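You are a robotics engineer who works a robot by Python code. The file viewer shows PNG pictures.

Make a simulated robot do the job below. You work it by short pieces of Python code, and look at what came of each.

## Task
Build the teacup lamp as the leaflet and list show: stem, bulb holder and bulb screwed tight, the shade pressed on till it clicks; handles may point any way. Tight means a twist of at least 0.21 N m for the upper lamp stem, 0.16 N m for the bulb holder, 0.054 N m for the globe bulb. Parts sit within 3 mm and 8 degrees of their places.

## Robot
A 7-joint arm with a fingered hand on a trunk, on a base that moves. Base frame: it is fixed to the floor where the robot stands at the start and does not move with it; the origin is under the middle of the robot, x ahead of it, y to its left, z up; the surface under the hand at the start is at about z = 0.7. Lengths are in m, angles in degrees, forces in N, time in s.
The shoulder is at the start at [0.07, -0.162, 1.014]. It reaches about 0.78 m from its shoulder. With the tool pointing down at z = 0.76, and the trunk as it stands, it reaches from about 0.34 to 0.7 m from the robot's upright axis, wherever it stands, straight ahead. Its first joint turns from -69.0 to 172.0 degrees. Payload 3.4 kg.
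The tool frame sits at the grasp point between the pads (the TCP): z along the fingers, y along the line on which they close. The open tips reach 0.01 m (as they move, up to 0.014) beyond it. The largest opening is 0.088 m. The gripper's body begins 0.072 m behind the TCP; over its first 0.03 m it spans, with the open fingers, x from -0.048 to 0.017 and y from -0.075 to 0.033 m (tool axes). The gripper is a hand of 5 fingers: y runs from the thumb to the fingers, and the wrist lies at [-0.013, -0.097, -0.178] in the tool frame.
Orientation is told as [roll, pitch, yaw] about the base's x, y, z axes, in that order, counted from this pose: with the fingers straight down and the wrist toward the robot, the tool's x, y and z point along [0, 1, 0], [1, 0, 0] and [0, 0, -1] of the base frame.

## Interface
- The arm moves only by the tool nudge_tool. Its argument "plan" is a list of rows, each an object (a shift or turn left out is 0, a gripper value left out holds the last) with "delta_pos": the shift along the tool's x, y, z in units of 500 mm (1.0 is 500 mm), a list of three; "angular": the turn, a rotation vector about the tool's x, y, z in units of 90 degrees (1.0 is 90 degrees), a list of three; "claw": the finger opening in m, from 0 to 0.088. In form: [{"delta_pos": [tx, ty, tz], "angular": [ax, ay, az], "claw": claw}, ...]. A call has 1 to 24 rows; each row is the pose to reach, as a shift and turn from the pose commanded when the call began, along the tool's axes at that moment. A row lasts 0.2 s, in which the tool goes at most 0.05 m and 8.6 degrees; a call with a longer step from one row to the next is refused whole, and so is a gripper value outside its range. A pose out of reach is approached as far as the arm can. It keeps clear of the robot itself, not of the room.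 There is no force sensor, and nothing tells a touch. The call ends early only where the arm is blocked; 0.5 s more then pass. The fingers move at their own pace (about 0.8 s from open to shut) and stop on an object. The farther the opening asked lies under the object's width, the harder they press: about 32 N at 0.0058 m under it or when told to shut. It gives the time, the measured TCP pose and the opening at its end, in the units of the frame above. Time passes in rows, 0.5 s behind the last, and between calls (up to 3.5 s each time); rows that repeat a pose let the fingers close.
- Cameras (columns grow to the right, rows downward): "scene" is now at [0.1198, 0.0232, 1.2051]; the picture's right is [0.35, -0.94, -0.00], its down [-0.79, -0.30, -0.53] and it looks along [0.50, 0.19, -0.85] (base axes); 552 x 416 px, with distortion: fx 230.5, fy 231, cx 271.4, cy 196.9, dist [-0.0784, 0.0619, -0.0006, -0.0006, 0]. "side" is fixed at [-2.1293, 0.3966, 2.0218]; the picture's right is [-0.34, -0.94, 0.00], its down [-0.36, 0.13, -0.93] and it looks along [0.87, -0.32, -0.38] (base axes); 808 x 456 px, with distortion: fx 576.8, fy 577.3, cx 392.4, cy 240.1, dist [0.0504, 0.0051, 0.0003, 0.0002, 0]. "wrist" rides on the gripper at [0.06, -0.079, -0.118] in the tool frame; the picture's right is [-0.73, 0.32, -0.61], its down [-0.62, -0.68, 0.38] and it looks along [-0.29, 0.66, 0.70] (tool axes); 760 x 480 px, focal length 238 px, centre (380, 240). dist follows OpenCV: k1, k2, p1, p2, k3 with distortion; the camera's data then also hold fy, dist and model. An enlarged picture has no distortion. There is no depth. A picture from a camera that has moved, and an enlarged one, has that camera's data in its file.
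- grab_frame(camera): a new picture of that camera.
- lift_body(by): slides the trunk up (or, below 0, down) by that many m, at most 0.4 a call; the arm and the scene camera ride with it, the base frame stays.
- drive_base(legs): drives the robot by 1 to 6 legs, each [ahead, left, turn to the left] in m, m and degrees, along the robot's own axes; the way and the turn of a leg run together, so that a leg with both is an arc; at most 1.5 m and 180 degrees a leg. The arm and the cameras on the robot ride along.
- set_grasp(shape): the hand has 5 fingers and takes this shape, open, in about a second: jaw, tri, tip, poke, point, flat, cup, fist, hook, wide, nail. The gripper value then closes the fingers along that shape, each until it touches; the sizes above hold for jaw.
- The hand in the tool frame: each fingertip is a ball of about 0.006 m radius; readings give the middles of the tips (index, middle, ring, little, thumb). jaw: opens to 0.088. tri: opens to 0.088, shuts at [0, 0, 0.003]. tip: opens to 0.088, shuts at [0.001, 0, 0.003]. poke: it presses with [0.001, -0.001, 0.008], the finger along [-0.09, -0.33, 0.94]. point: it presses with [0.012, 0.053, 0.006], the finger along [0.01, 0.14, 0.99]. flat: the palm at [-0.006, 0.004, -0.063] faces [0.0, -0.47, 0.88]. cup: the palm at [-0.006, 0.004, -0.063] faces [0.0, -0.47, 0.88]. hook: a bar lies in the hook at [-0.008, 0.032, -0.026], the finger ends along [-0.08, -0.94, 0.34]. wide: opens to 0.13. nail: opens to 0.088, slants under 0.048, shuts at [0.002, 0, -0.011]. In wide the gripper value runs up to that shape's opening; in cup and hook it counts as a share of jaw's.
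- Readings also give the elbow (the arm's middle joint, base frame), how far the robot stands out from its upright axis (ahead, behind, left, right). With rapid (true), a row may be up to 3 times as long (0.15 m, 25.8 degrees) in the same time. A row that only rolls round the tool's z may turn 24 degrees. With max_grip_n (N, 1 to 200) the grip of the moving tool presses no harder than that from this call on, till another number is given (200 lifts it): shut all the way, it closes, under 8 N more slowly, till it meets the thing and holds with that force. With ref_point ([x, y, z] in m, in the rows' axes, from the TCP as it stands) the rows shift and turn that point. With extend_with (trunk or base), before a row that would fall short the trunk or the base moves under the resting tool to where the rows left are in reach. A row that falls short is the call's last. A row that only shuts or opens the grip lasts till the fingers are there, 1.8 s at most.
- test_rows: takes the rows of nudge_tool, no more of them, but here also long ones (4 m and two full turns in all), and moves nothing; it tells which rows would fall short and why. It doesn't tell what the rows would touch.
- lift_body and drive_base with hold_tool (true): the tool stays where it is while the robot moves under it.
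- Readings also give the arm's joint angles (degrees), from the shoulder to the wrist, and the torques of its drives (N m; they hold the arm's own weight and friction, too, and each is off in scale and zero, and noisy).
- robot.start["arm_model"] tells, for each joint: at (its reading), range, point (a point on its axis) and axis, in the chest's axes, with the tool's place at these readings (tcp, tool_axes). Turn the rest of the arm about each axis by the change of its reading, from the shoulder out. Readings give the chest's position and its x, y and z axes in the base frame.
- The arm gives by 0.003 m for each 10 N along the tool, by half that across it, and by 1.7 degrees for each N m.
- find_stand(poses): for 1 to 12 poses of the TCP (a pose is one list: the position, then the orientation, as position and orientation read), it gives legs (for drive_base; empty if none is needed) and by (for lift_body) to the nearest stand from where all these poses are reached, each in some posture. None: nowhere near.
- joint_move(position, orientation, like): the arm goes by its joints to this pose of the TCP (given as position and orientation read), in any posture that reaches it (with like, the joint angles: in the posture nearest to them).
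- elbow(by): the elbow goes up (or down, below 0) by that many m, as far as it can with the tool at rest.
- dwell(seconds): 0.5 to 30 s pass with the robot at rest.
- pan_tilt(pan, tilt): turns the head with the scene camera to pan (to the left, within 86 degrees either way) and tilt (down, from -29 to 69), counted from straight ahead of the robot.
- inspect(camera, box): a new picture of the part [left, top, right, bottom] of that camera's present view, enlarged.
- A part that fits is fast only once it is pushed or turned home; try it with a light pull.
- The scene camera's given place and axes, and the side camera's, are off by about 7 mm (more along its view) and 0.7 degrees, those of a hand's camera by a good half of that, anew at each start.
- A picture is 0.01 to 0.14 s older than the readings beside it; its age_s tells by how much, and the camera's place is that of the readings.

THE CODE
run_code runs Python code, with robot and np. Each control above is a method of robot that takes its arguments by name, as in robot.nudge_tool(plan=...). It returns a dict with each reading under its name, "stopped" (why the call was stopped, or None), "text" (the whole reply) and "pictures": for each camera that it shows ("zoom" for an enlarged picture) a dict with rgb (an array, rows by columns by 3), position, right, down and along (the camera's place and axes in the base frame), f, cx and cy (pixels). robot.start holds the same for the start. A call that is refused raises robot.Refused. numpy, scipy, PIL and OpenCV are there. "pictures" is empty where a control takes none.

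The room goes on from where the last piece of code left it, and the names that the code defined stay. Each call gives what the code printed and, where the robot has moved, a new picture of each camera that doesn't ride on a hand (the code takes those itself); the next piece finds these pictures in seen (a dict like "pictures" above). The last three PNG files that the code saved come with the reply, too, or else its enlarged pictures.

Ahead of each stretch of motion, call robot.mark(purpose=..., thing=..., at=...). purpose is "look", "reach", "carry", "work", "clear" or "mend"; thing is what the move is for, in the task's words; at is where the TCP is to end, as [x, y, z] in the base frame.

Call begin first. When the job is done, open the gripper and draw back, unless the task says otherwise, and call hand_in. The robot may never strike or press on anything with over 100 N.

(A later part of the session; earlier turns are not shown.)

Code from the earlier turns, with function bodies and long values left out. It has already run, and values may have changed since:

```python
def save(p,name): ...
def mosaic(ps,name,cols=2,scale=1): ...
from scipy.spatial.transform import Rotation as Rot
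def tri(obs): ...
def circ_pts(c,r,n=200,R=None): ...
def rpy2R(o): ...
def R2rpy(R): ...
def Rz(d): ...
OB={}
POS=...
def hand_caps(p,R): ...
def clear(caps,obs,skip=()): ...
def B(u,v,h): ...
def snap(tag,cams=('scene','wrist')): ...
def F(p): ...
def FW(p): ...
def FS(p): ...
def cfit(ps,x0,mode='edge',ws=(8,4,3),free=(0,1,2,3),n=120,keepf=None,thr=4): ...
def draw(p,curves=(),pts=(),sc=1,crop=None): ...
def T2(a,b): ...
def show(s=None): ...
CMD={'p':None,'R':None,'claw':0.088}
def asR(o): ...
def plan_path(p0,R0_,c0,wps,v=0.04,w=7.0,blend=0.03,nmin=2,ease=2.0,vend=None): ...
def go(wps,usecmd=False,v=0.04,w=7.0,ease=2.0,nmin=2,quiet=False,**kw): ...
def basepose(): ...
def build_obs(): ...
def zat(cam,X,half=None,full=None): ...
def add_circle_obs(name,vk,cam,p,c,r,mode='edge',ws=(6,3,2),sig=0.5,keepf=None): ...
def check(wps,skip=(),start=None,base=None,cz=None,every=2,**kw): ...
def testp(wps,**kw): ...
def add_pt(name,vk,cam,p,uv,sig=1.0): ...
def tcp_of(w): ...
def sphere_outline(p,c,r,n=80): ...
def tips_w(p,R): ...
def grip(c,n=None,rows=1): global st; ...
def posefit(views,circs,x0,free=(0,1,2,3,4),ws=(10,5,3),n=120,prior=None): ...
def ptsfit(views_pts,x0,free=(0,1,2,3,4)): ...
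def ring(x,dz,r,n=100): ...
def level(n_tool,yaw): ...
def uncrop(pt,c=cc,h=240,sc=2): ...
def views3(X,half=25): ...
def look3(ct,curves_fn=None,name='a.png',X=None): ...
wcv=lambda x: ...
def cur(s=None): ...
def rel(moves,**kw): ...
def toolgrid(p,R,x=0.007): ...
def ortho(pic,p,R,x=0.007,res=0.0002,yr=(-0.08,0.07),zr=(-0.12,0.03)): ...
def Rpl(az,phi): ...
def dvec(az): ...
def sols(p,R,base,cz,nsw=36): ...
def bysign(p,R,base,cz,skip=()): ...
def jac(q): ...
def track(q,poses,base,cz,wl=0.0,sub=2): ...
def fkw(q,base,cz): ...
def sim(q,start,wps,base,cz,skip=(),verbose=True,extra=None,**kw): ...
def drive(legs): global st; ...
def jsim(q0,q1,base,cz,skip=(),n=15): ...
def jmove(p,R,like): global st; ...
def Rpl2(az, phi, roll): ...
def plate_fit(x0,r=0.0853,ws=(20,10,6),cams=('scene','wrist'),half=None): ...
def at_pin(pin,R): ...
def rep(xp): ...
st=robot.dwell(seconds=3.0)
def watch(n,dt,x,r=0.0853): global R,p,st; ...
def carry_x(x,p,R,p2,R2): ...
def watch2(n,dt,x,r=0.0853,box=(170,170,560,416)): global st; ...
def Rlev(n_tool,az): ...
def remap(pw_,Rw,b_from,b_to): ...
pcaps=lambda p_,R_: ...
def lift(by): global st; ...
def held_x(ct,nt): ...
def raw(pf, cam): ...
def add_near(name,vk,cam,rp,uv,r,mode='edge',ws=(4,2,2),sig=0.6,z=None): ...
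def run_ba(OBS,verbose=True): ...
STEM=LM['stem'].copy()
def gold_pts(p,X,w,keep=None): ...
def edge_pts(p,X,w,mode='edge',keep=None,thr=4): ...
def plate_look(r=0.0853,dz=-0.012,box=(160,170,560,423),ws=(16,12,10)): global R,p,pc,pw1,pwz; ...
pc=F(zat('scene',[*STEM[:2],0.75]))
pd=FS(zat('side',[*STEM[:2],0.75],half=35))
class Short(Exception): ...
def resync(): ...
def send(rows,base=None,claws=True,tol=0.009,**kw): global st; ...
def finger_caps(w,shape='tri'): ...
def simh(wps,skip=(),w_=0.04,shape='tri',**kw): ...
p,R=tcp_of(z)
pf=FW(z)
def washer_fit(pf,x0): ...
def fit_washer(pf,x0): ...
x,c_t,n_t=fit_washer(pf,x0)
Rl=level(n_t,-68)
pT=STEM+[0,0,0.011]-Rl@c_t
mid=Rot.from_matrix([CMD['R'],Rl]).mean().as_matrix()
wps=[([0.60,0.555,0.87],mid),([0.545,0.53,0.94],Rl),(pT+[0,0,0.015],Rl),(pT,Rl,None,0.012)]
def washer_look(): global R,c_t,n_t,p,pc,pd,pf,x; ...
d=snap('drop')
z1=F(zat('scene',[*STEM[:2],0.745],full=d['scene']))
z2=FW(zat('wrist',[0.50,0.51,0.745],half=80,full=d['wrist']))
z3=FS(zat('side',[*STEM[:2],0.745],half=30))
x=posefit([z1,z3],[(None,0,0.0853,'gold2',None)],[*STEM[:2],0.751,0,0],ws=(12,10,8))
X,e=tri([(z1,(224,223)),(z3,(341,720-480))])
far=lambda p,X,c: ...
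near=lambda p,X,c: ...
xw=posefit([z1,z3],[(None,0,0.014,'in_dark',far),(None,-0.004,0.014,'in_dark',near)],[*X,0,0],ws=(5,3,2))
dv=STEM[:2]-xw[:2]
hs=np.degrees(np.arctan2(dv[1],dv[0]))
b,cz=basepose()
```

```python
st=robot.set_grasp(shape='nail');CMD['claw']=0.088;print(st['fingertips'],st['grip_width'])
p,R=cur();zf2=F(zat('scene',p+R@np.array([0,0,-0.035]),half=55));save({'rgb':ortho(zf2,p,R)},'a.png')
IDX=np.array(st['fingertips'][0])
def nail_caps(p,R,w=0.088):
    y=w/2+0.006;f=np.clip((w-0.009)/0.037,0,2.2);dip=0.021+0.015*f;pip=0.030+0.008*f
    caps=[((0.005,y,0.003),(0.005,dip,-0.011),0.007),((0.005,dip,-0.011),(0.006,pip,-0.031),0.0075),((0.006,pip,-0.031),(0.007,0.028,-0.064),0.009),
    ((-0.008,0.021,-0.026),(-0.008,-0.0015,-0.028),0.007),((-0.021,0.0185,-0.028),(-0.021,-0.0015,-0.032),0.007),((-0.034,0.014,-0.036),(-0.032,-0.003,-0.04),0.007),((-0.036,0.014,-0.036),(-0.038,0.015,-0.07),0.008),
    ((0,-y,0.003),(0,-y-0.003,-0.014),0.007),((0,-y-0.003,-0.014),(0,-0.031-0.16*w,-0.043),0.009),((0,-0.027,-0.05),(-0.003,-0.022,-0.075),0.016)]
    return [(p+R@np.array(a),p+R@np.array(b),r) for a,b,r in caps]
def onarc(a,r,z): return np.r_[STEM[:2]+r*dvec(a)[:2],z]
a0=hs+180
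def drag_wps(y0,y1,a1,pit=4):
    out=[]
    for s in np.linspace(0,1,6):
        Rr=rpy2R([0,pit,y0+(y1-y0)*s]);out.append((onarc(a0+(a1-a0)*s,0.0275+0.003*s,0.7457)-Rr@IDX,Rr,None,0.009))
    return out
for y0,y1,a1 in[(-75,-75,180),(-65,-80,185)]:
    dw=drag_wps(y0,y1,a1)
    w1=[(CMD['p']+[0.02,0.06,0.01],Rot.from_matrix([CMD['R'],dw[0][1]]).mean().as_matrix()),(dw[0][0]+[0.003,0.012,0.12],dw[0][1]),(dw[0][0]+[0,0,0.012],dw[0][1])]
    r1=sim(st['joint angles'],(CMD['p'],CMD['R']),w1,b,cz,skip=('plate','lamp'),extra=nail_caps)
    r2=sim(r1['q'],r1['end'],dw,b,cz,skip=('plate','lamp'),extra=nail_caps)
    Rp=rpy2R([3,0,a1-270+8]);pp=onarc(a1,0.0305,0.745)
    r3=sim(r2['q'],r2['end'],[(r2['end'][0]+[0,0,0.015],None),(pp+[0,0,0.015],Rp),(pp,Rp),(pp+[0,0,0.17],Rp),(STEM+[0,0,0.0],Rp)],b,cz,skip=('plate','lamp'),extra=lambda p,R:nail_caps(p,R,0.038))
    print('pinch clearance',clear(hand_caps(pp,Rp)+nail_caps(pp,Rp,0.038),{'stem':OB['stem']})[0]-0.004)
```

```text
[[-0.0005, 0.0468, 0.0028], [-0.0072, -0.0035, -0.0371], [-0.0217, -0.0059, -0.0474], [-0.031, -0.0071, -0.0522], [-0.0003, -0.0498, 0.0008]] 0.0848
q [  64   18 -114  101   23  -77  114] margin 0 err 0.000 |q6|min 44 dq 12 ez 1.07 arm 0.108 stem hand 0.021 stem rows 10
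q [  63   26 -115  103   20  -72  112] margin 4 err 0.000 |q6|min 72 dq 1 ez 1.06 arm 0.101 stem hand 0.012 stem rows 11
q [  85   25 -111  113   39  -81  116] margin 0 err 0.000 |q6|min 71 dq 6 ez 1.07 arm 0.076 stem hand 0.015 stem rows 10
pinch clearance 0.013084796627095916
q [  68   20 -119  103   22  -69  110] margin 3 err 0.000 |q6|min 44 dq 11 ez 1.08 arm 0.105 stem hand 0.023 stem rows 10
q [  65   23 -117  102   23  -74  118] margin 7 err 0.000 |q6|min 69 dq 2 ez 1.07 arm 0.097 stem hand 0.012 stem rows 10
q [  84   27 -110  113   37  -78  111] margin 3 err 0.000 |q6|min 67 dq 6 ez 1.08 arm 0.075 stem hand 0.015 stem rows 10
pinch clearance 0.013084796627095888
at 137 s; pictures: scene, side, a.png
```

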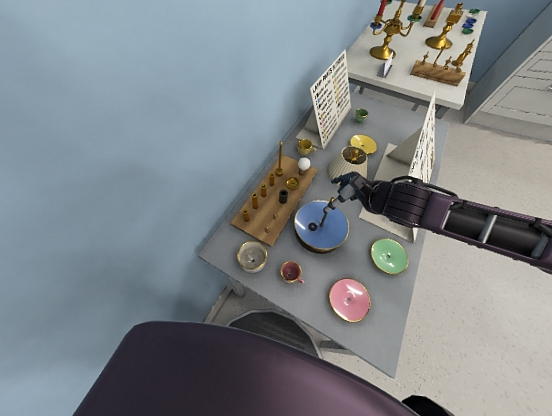

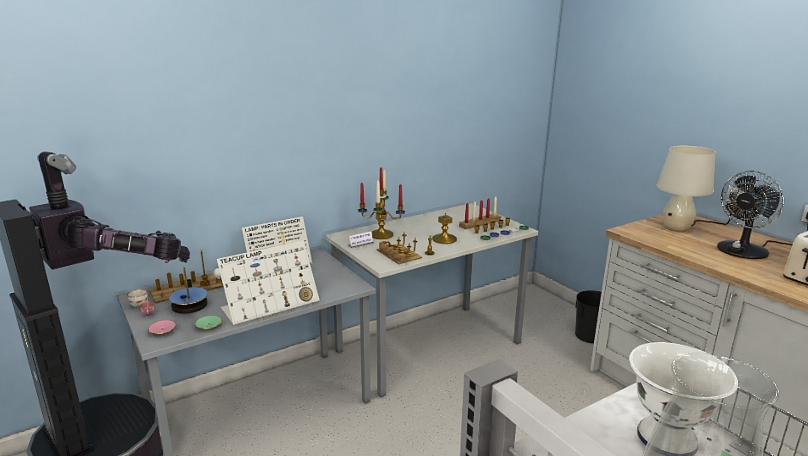

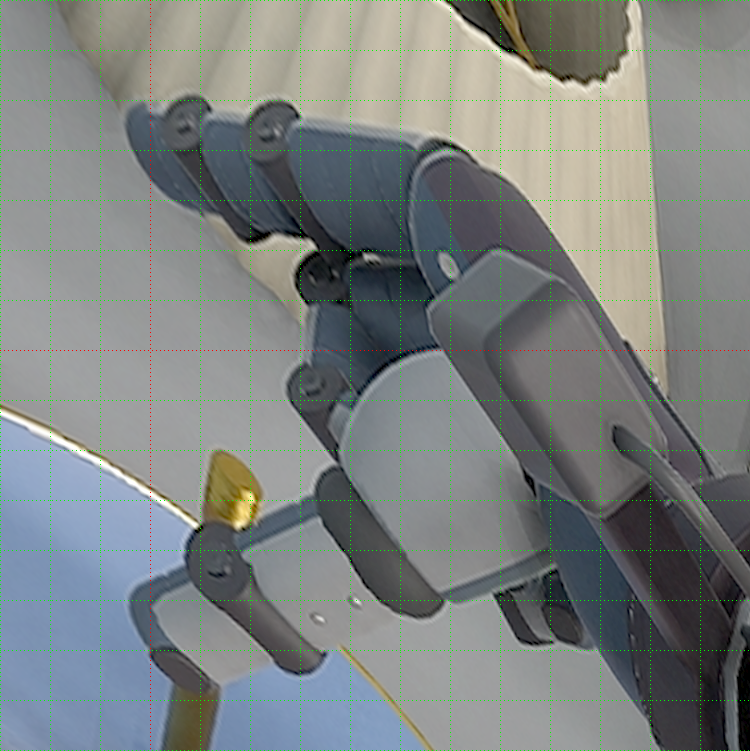

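```python
a1=195;dw=drag_wps(-55,-65,a1,pit=-2)
w1=[(CMD['p']+[0.01,0.05,0.01],Rot.from_matrix([CMD['R'],dw[0][1]]).mean().as_matrix()),(dw[0][0]+[0.003,0.010,0.12],dw[0][1]),(dw[0][0]+[0,0,0.03],dw[0][1]),(dw[0][0]+[0,0,0.007],dw[0][1],None,0.012)]
r1=sim(st['joint angles'],(CMD['p'],CMD['R']),w1,b,cz,skip=('plate','lamp'),extra=nail_caps,v=0.03)
r2=sim(r1['q'],r1['end'],dw,b,cz,skip=('plate','lamp'),extra=nail_caps)
Rp=rpy2R([3,0,a1-270+12]);pp=onarc(a1,0.0305,0.745)
r3=sim(r2['q'],r2['end'],[(r2['end'][0]+[0,0,0.015],None),(pp+[0,0,0.015],Rp),(pp,Rp),(pp+[0,0,0.17],Rp),(STEM+[0,0,0.0],Rp)],b,cz,skip=('plate','lamp'),extra=lambda p,R:nail_caps(p,R,0.038))
if min(r1['m'],r2['m'])>4 and r1['hand'][0]>0.012:
    go(w1,usecmd=True,v=0.03)
    p,R=cur();tp=tips_w(p,R)[0];print('index',tp,'washer',xw[:3],st['fingertips'])
    pf=FW(zat('wrist',tp));pc=F(zat('scene',tp));pd=FS(zat('side',tp,half=20))
    cv=lambda q:[ring(xw,0,.014,60),ring(xw,0,.005,30),sphere_outline(q,tp,0.006,40)]
    mosaic([draw(pf,cv(pf),crop=(tp,220)),draw(pc,cv(pc),sc=4,crop=(tp,220)),draw(pd,cv(pd),sc=2,crop=(tp,220))],'a.png',cols=3)
```

```text
q [  65   24 -122  105    8  -64  107] margin 7 err 0.000 |q6|min 44 dq 8 ez 1.08 arm 0.114 stem hand 0.024 stem rows 13
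q [  64   29 -120  104    8  -66  112] margin 13 err 0.000 |q6|min 64 dq 1 ez 1.07 arm 0.114 stem hand 0.013 stem rows 10
q [  87   30 -115  114   36  -66  101] margin 15 err 0.000 |q6|min 55 dq 6 ez 1.08 arm 0.078 stem hand 0.014 stem rows 10
t 139.8 pos [0.4711, 0.5531, 0.7521] rpy [0.1, -2.0, -55.0] w 0.0826 q [65.6, 22.8, -122.0, 104.6, 8.7, -64.7, 107.4] elbow [0.206, 0.5367, 1.071] chest z 1.2088 stopped None
  rows 13 err mm [-0.2  0.9 -1.2] deg [ 0.02 -0.08  0.01]
index [0.4984 0.5141 0.7516] washer [0.4986 0.5132 0.742 ] [[-0.0005, 0.0468, 0.0028], [-0.008, -0.0037, -0.0395], [-0.0217, -0.0059, -0.0474], [-0.031, -0.0071, -0.0522], [-0.0003, -0.0498, 0.0008]]
at 140 s; pictures: scene, side, a.png
```

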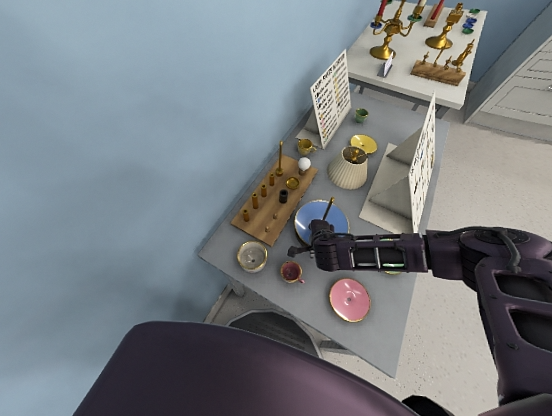

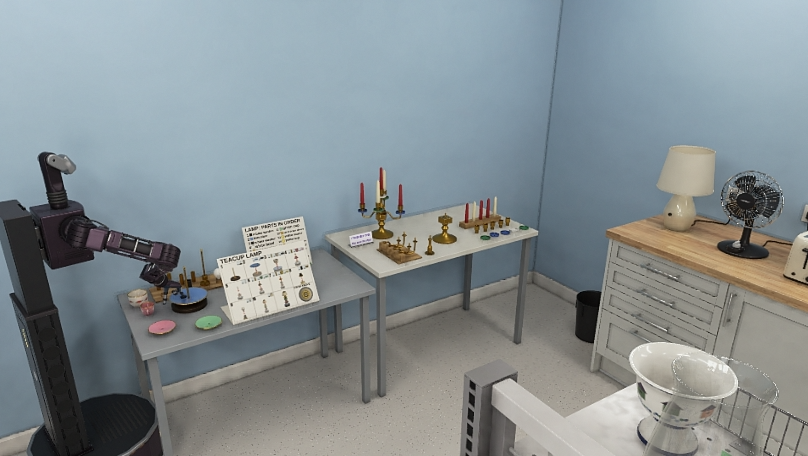

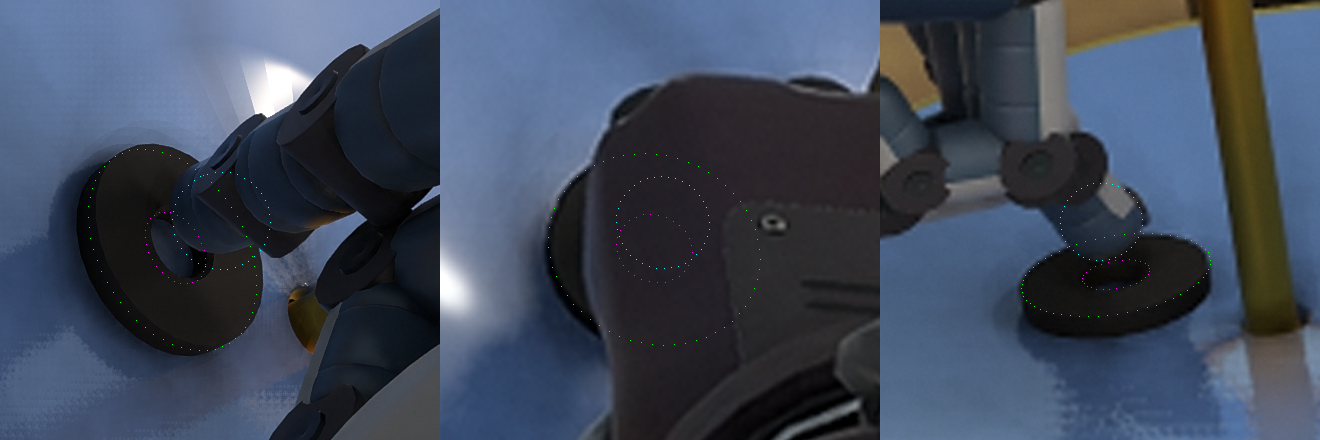

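```python
dw2=[(q[0]+[0,0,0.0003],q[1],None,0.008) for q in dw];dw2[0]=(dw2[0][0],dw2[0][1],None,0.003)
go(dw2,usecmd=True,ease=1)
p,R=cur();tp=tips_w(p,R)[0];print('index',tp,st['fingertips'])
pf=FW(zat('wrist',tp));pc=F(zat('scene',[*STEM[:2],0.745]));pd=FS(zat('side',[*STEM[:2],0.745],half=30))
x=posefit([pc,pd],[(None,0,0.0853,'gold2',None)],[*STEM[:2],0.751,0,0],ws=(12,10,8));print('plate',x,np.degrees(x[3:]),posefit.err)
mosaic([pf,pc,pd],'a.png')
```

```text
t 142.7 pos [0.434, 0.5258, 0.7462] rpy [0.4, -2.3, -64.7] w 0.0798 q [63.7, 28.2, -120.3, 104.3, 7.7, -66.7, 111.7] elbow [0.174, 0.5408, 1.0733] chest z 1.2091 stopped None
  rows 12 err mm [ 0.4 -0.3 -0.9] deg [-0.17 -0.48  0.26]
index [0.4548 0.4828 0.746 ] [[0.0006, 0.0473, 0.0023], [-0.008, -0.0037, -0.0395], [-0.0217, -0.0059, -0.0474], [-0.031, -0.0071, -0.0522], [-0.0003, -0.0498, 0.0008]]
plate [ 0.4801  0.4907  0.7517  0.0176 -0.0686] [ 1.0058 -3.9302] (0.32, 119)
at 143 s; pictures: scene, side, a.png
```

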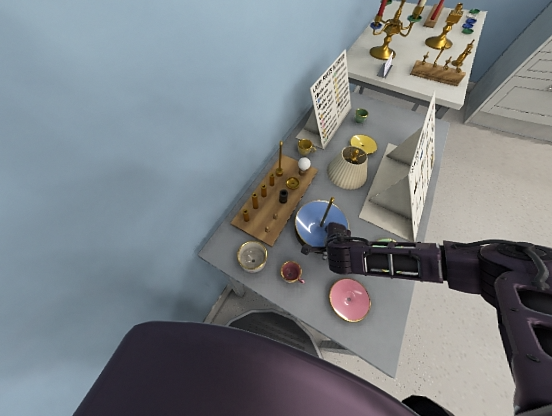

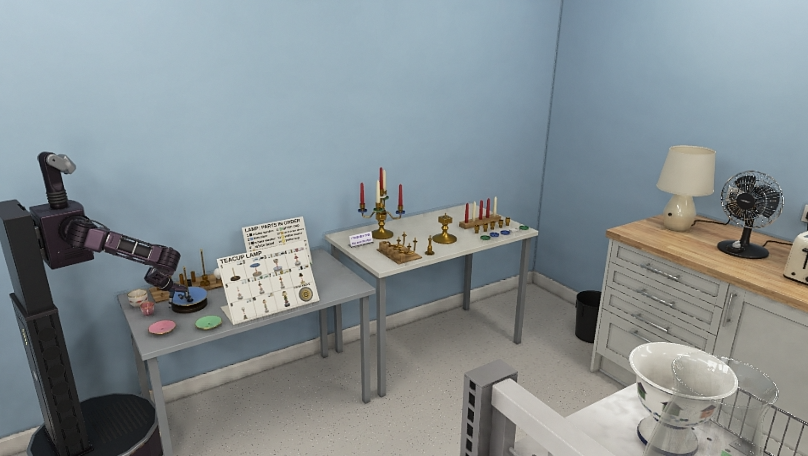

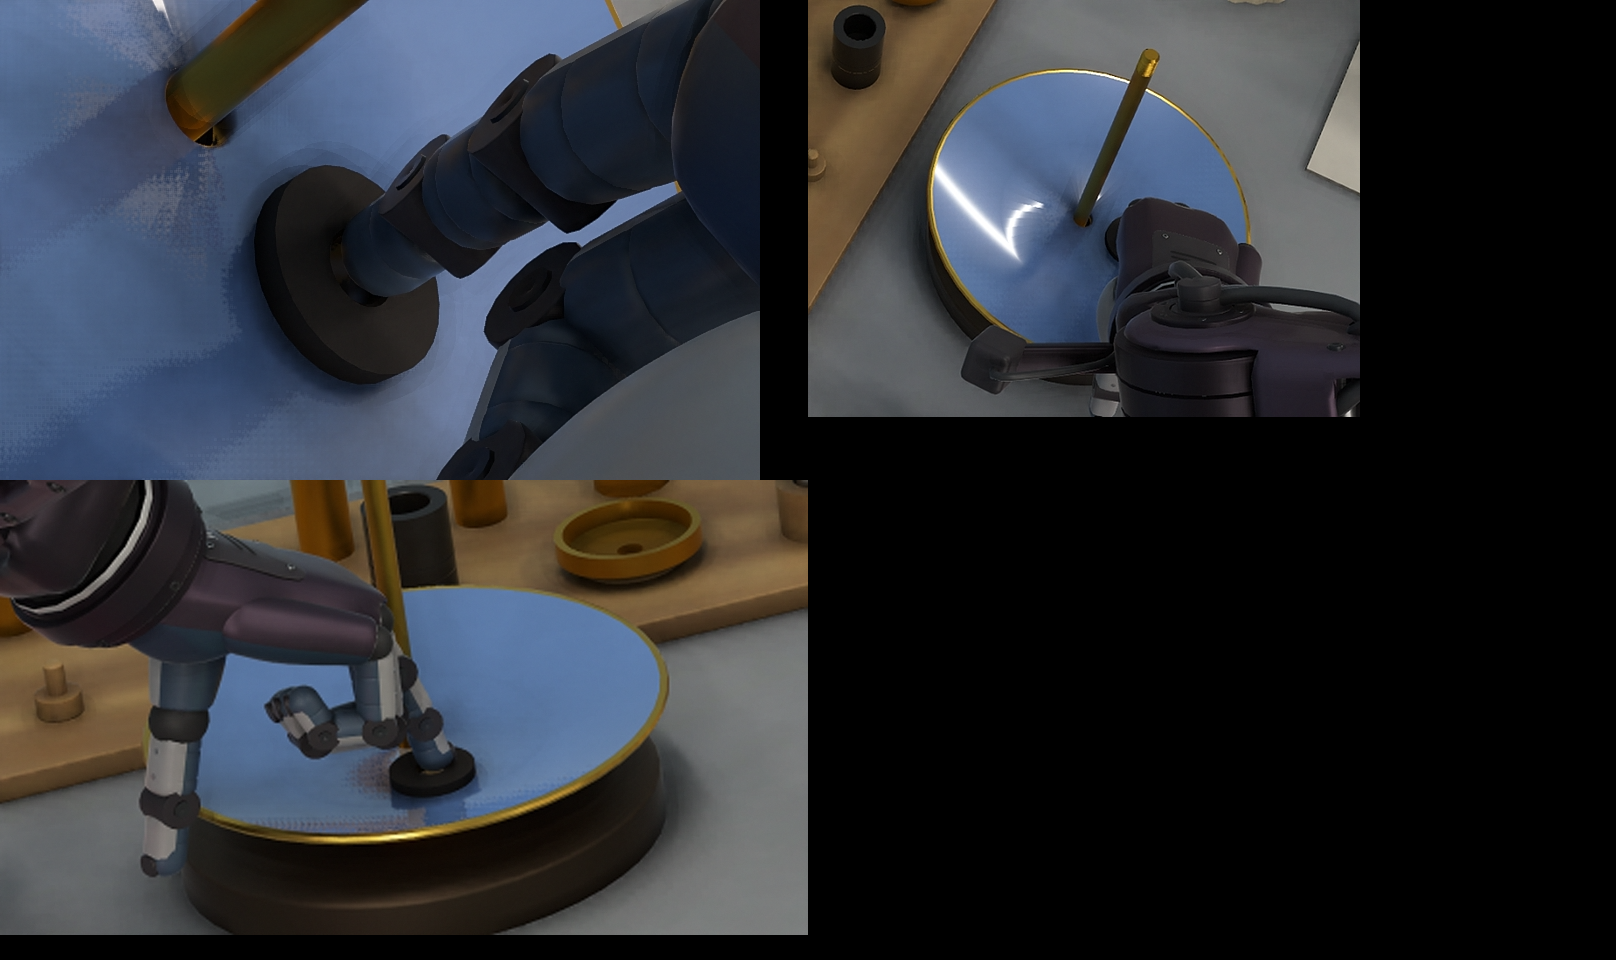

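```python
Rp=rpy2R([2,0,-65]);pp=np.r_[tp[:2],0.757]
go([(CMD['p']+[0,0,0.018],None,0.088),(pp+[0,0,0.008],Rp,0.04),(pp,Rp,0.038)],usecmd=True,v=0.015)
p,R=cur();print(st['fingertips']);tw=tips_w(p,R)
pf=FW(zat('wrist',np.r_[p[:2],0.75],half=75));pc=F(zat('scene',[*STEM[:2],0.745]));pd=FS(zat('side',np.r_[p[:2],0.75],half=22))
x=posefit([pc,FS(zat('side',[*STEM[:2],0.745],half=30))],[(None,0,0.0853,'gold2',None)],[*STEM[:2],0.751,0,0],ws=(12,10,8));print('plate',x,np.degrees(x[3:]),posefit.err)
xw=posefit([pf,pd],[(None,0,0.014,'in_dark',far),(None,-0.004,0.014,'in_dark',near)],[*tp[:2],0.742,0,0],ws=(10,5,3),free=(0,1,2));print(xw,posefit.err,'tips',tw[[0,4]])
mosaic([draw(q,[ring(xw,0,.014),ring(xw,-.004,.014)]+[sphere_outline(q,t_,0.006,40) for t_ in tw[[0,4]]]) for q in(pf,pd)],'a.png')
```

```text
t 145.3 pos [0.4545, 0.4843, 0.756] rpy [2.2, -0.1, -64.9] w 0.0416 q [67.6, 26.8, -118.1, 96.4, 16.6, -57.2, 106.5] elbow [0.1885, 0.5312, 1.087] chest z 1.2092 stopped None
  rows 7 err mm [-0.2  1.4 -1.7] deg [ 0.01 -0.23  0.14]
[[0.0011, 0.0266, -0.0109], [-0.008, -0.0037, -0.0395], [-0.0217, -0.0059, -0.0474], [-0.031, -0.0071, -0.0522], [0.0004, -0.0269, -0.0111]]
plate [ 0.4813  0.4905  0.7506 -0.002  -0.0095] [-0.1149 -0.5471] (0.35, 122)
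[0.4542 0.4819 0.7398 0.     0.    ] (1.14, 135) tips [[0.4665 0.4604 0.7663]
 [0.4431 0.5085 0.7664]]
at 145 s; pictures: scene, side, a.png
```

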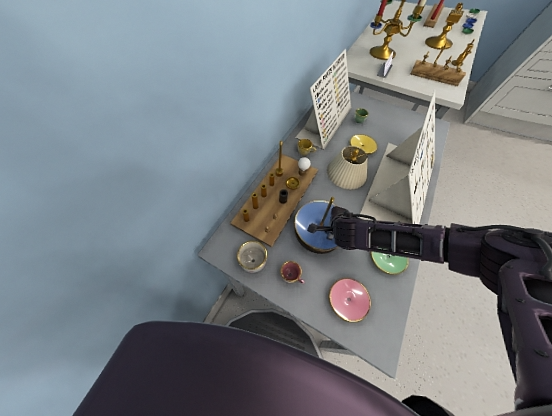

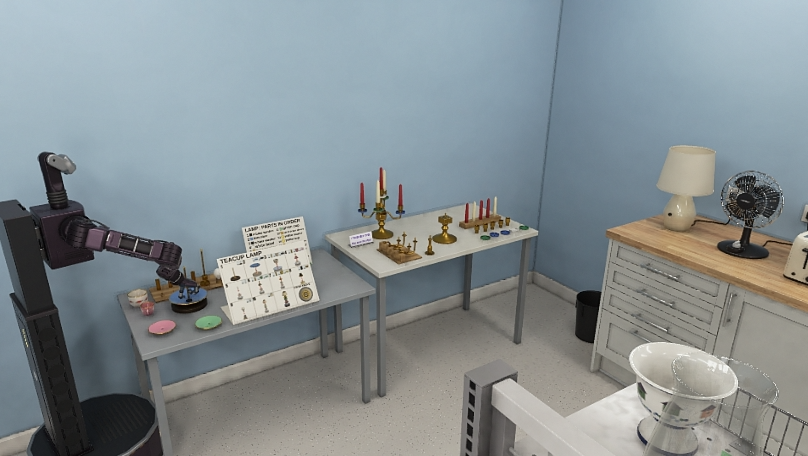

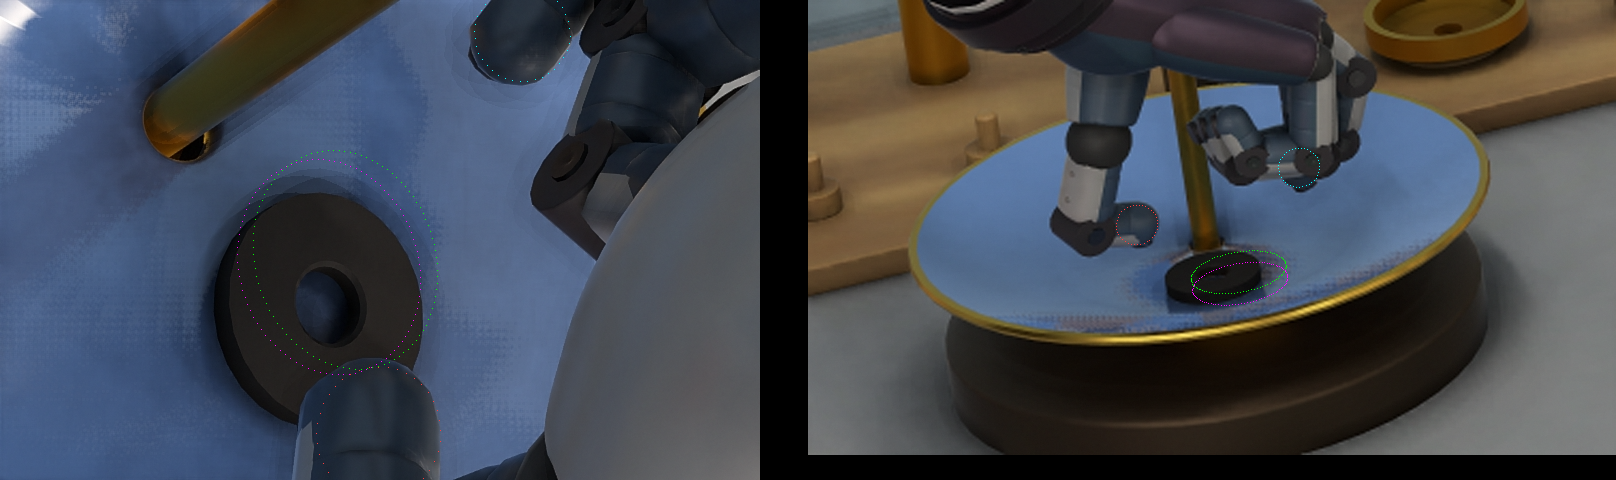

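```python
X,e=tri([(pf,(331,303)),(pd,(1213-808,272))]);print(X,e)
xw=posefit([pf,pd],[(None,0,0.014,'in_dark',far),(None,-0.004,0.014,'in_dark',near)],[*X,0,0],ws=(8,5,3),free=(0,1,2));print(xw,posefit.err)
pw_,Rw_=tcp_of(raw(pf,'wrist'));xo=cfit([pf],[*xw[:2],0.7418,0.014],'in_dark',(5,3),free=(0,1),keepf=lambda p_,X,x:far(p_,X,x[:3]));print('wrist only',xo,'rel tcp',xo[:3]-pw_,'rel by avg',xw[:3]-p, 'tcp-cmd',p-CMD['p'])
dv=STEM[:2]-xw[:2];hs=np.degrees(np.arctan2(dv[1],dv[0]));print('stem from washer',np.linalg.norm(dv),hs)
Rp=rpy2R([1.5,0,hs-90+12]);NT=np.array([0.0007,0,-0.011])
sh=((xo[:3]-pw_)+(xw[:3]-p))/2;wc=CMD['p']+sh  # washer top in command coordinates
tg=np.r_[wc[:2],0.7445]-Rp@NT
print(tg,clear(hand_caps(tg,Rp)+nail_caps(tg,Rp,0.038),{'stem':OB['stem']})[0]-0.004)
go([(tg+[0,0,0.012],Rp),(tg,Rp,None,0.004)],usecmd=True,v=0.008,ease=1.5)
p,R=cur();print(st['fingertips']);tw=tips_w(p,R);print(tw[[0,4]])
pf=FW(zat('wrist',xw[:3],half=75));pd=FS(zat('side',xw[:3],half=28))
mosaic([pf,pd],'a.png')
```

```text
[0.4515 0.4893 0.7422] [0.0002497207410503753, 0.00024972074105042083]
[0.4514 0.4897 0.7425 0.     0.    ] (0.47, 219)
wrist only [0.4514 0.4896 0.7418 0.014  0.     0.    ] rel tcp [-0.0032  0.0055 -0.0128] rel by avg [-0.0031  0.0055 -0.0128] tcp-cmd [-0.0002  0.0014 -0.0017]
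stem from washer 0.03110103160901764 2.247591478394419
[0.4512 0.4881 0.7335] 0.011791017484370243
t 147.2 pos [0.4503, 0.4874, 0.7339] rpy [1.5, 0.0, -75.4] w 0.0395 q [63.3, 23.7, -116.6, 92.7, 16.8, -64.7, 113.7] elbow [0.202, 0.5406, 1.0648] chest z 1.2086 stopped None
  rows 7 err mm [-1.  -0.   0.9] deg [-0.06  0.03  0.35]
[[0.0009, 0.0242, -0.0112], [-0.0084, -0.0033, -0.0391], [-0.0217, -0.0059, -0.0474], [-0.031, -0.0071, -0.0522], [0.0008, -0.0261, -0.0129]]
[[0.4569 0.4649 0.7456]
 [0.4441 0.5135 0.7473]]
at 147 s; pictures: scene, side, a.png
```

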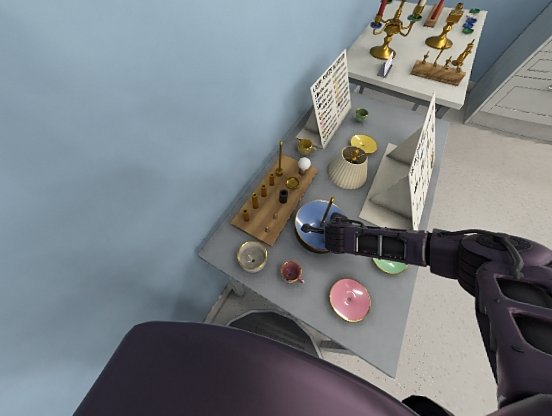

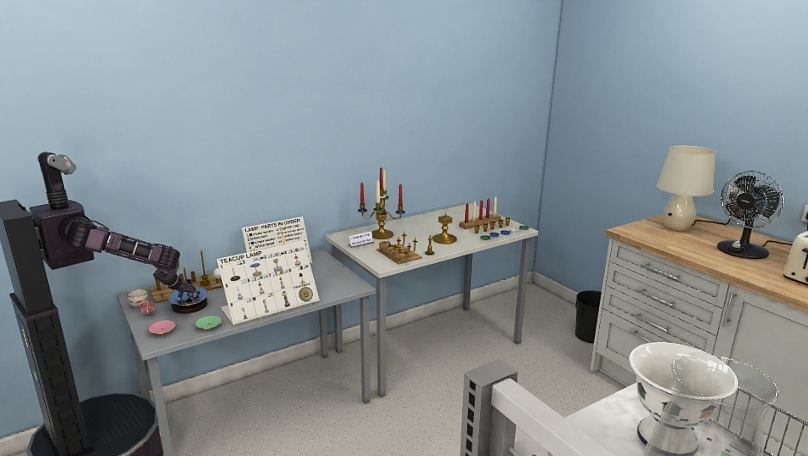

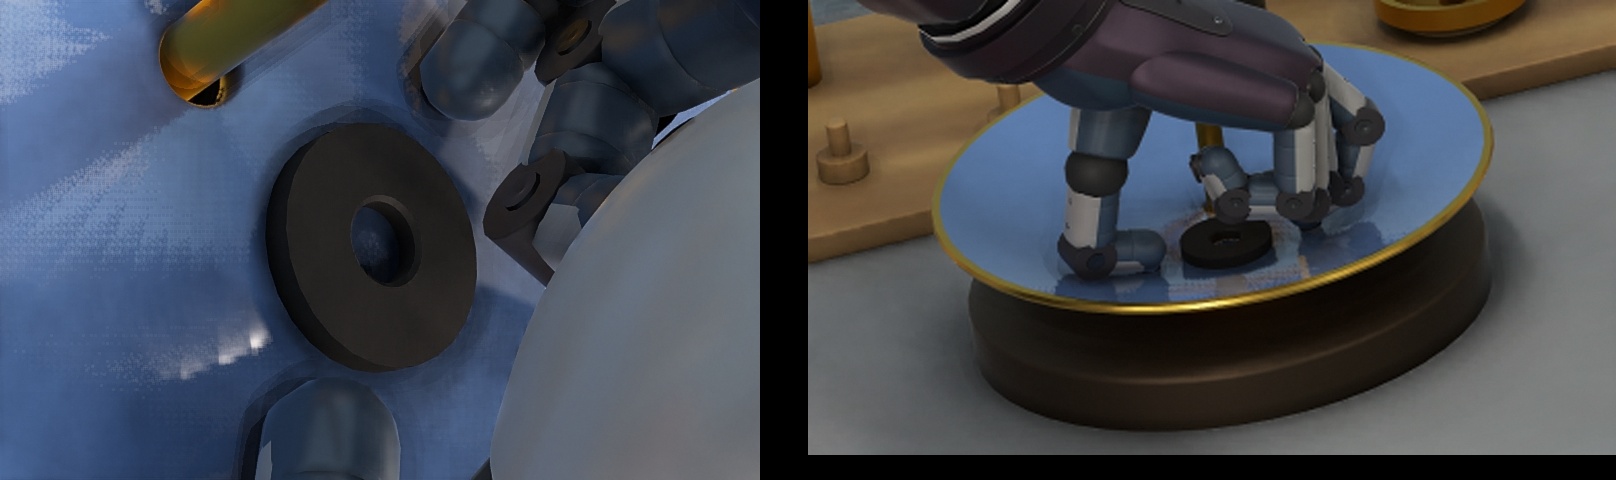

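```python
rel([[0,0,-0.002]],ease=0.5,nmin=1)
grip(0.0,5)
z0=FW(zat('wrist',xw[:3],half=75));zd0=FS(zat('side',xw[:3],half=22))
rel([[0,0,0.022]],v=0.008,ease=1)
p,R=cur();print(st['fingertips'],st['grip_width'])
z=zat('wrist',p+R@NT,half=75);pf=FW(z);pd=FS(zat('side',p+R@NT,half=22))
mosaic([z0,zd0,pf,pd],'a.png')
```

```text
t 147.7 pos [0.4492, 0.4882, 0.7321] rpy [1.5, -0.1, -75.4] w 0.0382 q [63.1, 23.5, -116.6, 92.2, 16.6, -64.4, 113.7] elbow [0.2043, 0.5438, 1.0634] chest z 1.2086 stopped None
  rows 1 err mm [-1.4  0.3  1.2] deg [-0.17  0.03  0.35]
grip w 0.0254 tips [[0.0022, 0.0166, -0.0107], [-0.0084, -0.0033, -0.0391], [-0.0217, -0.0059, -0.0474], [-0.031, -0.0071, -0.0522], [0.0004, -0.0215, -0.0112]] stopped None
t 149.8 pos [0.451, 0.4899, 0.7524] rpy [1.3, 0.2, -75.9] w 0.0214 q [65.6, 24.5, -116.5, 96.2, 18.8, -66.8, 113.7] elbow [0.1981, 0.5352, 1.0782] chest z 1.2081 stopped None
  rows 4 err mm [-0.2  1.4 -0.6] deg [ 0.09  0.12 -0.14]
[[0.0022, 0.016, -0.0095], [-0.007, -0.0023, -0.0467], [-0.0213, -0.0043, -0.0528], [-0.0311, -0.0055, -0.0572], [0.0021, -0.0194, -0.0111]] 0.0214
at 150 s; pictures: scene, side, a.png
```

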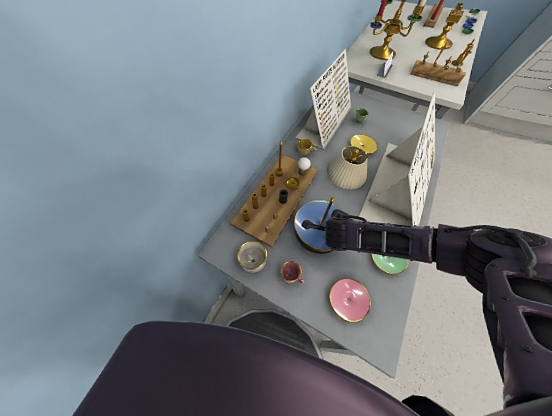

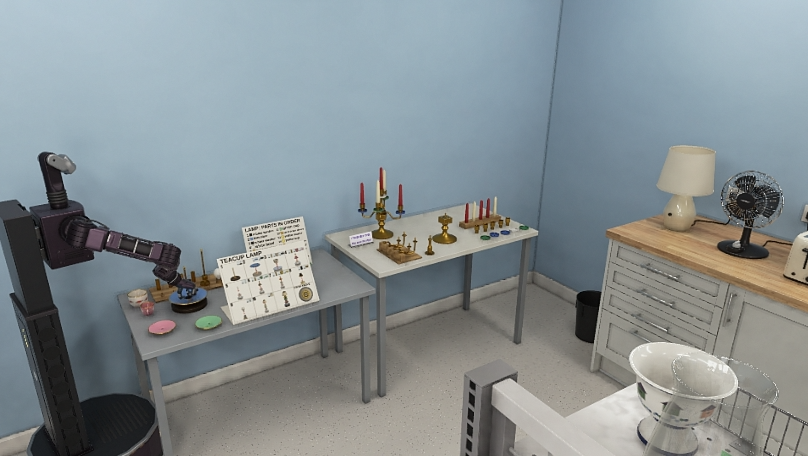

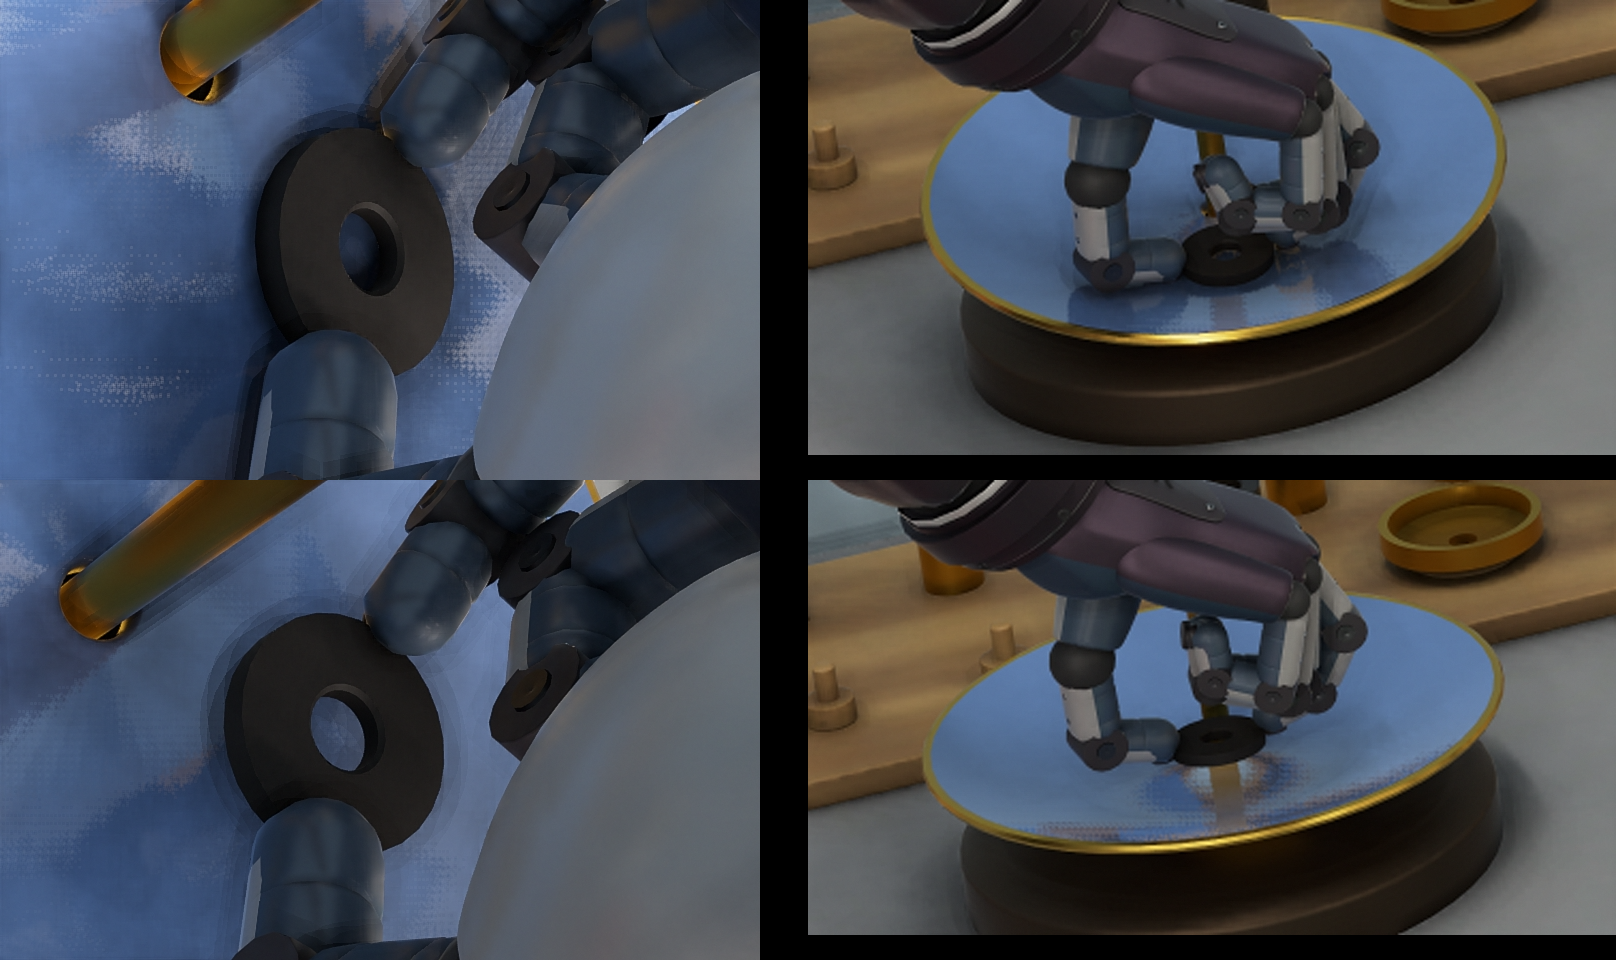

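```python
pw_,Rw_=tcp_of(z)
x0=ptsfit([(pf,[(330,613-480),(400,660-480),(443,740-480),(425,820-480),(242,700-480),(262,645-480)],0,0.0140),(pf,[(224,720-480),(235,780-480)],-0.004,0.014)],[*(pw_+Rw_@[0.002,-0.001,-0.009]),0,0],free=(0,1,2));print(x0)
x,c_t,n_t=fit_washer(pf,x0)
Rl=level(n_t,-70);print(R2rpy(Rl));pT=STEM+[0,0,0.010]-Rl@c_t
save({'rgb':draw(pf,[ring(x,0,.014),ring(x,-.0005,.0048),ring(x,-.0035,.0048),ring(x,-.004,.014)])},'a.png')
wps=[(np.r_[CMD['p'][:2],pT[2]+0.006],CMD['R']),(pT+[0,0,0.008],Rl,None,0.012),(pT,Rl,None,0.006)]
b,cz=basepose();r_=sim(st['joint angles'],(CMD['p'],CMD['R']),wps,b,cz,skip=('plate','lamp'),extra=lambda p,R:nail_caps(p,R,0.024),v=0.022)
```

```text
res [ 1.8 -5.   3.   0.3  0.7  1.  -0.9 -1.2]
[0.4527 0.4904 0.7591 0.     0.    ]
washer c_t [ 0.0021 -0.0002 -0.0057] n_t [ 0.0564  0.0054 -0.9984] (0.16, 163)
[  3.2316  -0.3101 -70.    ]
q [  83   30 -109  115   36  -74  104] margin 3 err 0.000 |q6|min 67 dq 4 ez 1.08 arm 0.071 stem hand 0.011 stem rows 13
at 150 s; pictures: a.png
```

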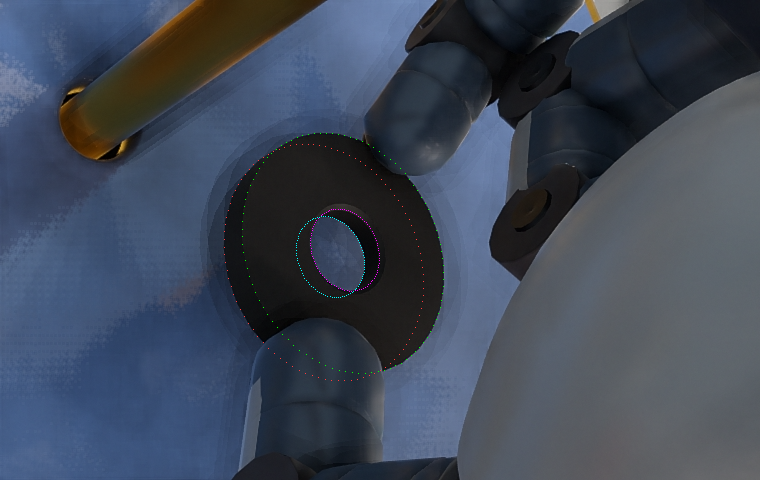

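```python
Rl=level(n_t,-62);pT=STEM+[0,0,0.010]-Rl@c_t
wps=[(np.r_[CMD['p'][:2]+[-0.002,0],0.83],Rl),(np.r_[CMD['p'][:2]+[-0.002,0],pT[2]+0.010],Rl),(pT+[0,0,0.008],Rl,None,0.012),(pT,Rl,None,0.006)]
r_=sim(st['joint angles'],(CMD['p'],CMD['R']),wps,b,cz,skip=('plate','lamp'),extra=lambda p,R:nail_caps(p,R,0.024),v=0.022)
robot.mark(purpose='carry',thing='second rubber washer',at=POS['lamp']+[0.745])
go(wps,usecmd=True,v=0.022)
washer_look()
```

```text
q [  87   31 -114  115   36  -65  100] margin 15 err 0.000 |q6|min 61 dq 4 ez 1.08 arm 0.072 stem hand 0.011 stem rows 14
t 153.0 pos [0.4798, 0.4894, 0.9029] rpy [3.3, -0.2, -62.0] w 0.0215 q [86.5, 30.3, -113.1, 115.1, 35.6, -66.3, 99.2] elbow [0.1775, 0.5075, 1.1794] chest z 1.2084 stopped None
  rows 14 err mm [-1.4 -0.2 -1. ] deg [ 0.11 -0.03  0.1 ]
washer c_t [ 0.0022 -0.0001 -0.0053] n_t [ 0.0939  0.0056 -0.9956] (0.21, 160)
washer top - stem [-1.2 -0.3  8.7] by cam pose [-1.4 -0.1  9.2] tilt [-0.9  1.9] [[0.0022, 0.016, -0.0095], [-0.007, -0.0019, -0.0478], [-0.0215, -0.0039, -0.0541], [-0.0312, -0.0049, -0.0582], [0.0021, -0.0194, -0.0111]]
at 153 s; pictures: scene, side, a.png
```

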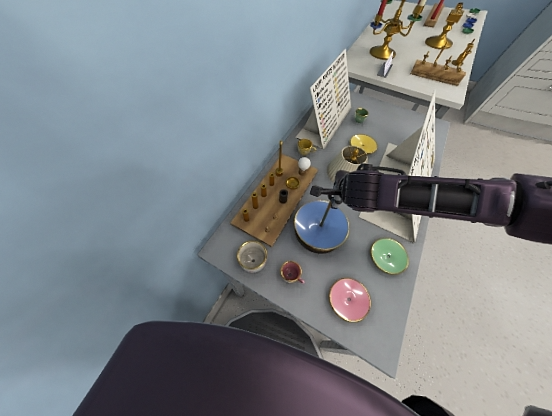

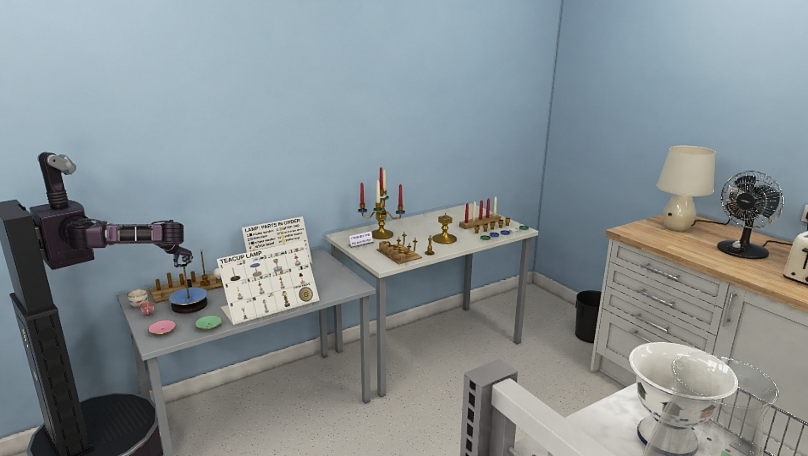

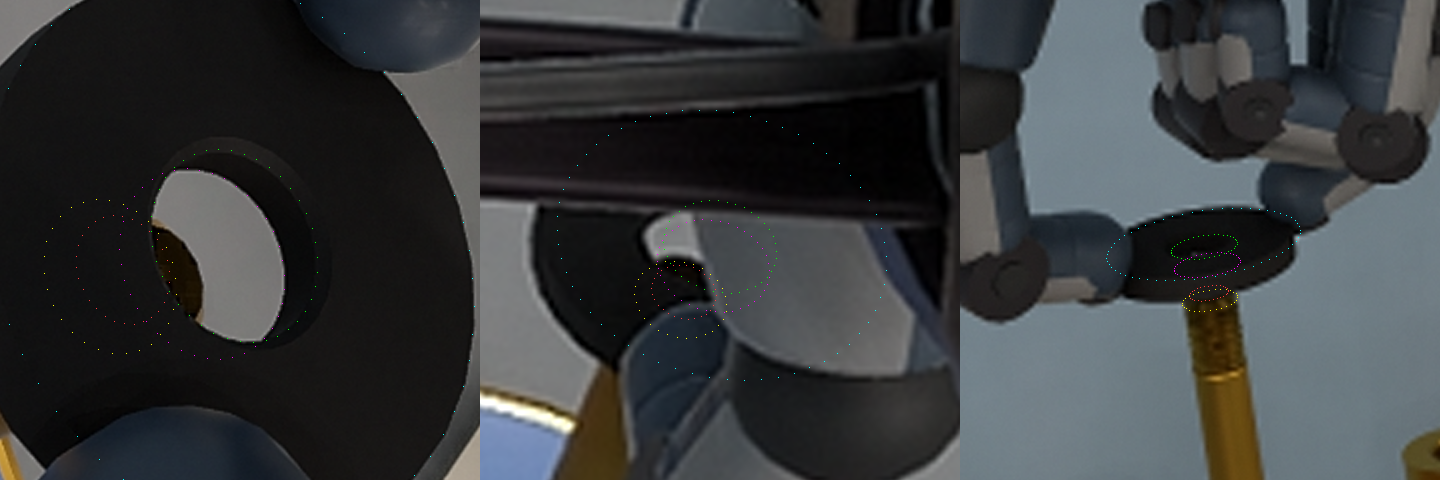

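```python
sd=np.array([0.0004,-0.0006,0])
rel([sd+[0,0,-0.002],sd+[0,0,-0.018]],v=0.004,ease=1)
washer_look()
```

```text
t 154.6 pos [0.481, 0.4893, 0.8857] rpy [3.4, -0.1, -61.8] w 0.0215 q [85.0, 29.3, -114.7, 113.1, 33.4, -64.7, 100.4] elbow [0.1821, 0.5076, 1.169] chest z 1.2079 stopped None
  rows 6 err mm [-0.4 -0.1 -0.9] deg [ 0.23 -0.06  0.23]
washer c_t [ 0.0022 -0.0001 -0.0056] n_t [ 0.1114  0.0105 -0.9937] (0.23, 141)
washer top - stem [ 0.1 -0.8 -9. ] by cam pose [ 0.2 -0.9 -9.3] tilt [-1.   2.9] [[0.0022, 0.016, -0.0095], [-0.007, -0.0019, -0.0478], [-0.0215, -0.0039, -0.0541], [-0.0312, -0.0049, -0.0582], [0.0021, -0.0194, -0.0111]]
at 155 s; pictures: scene, side, a.png
```

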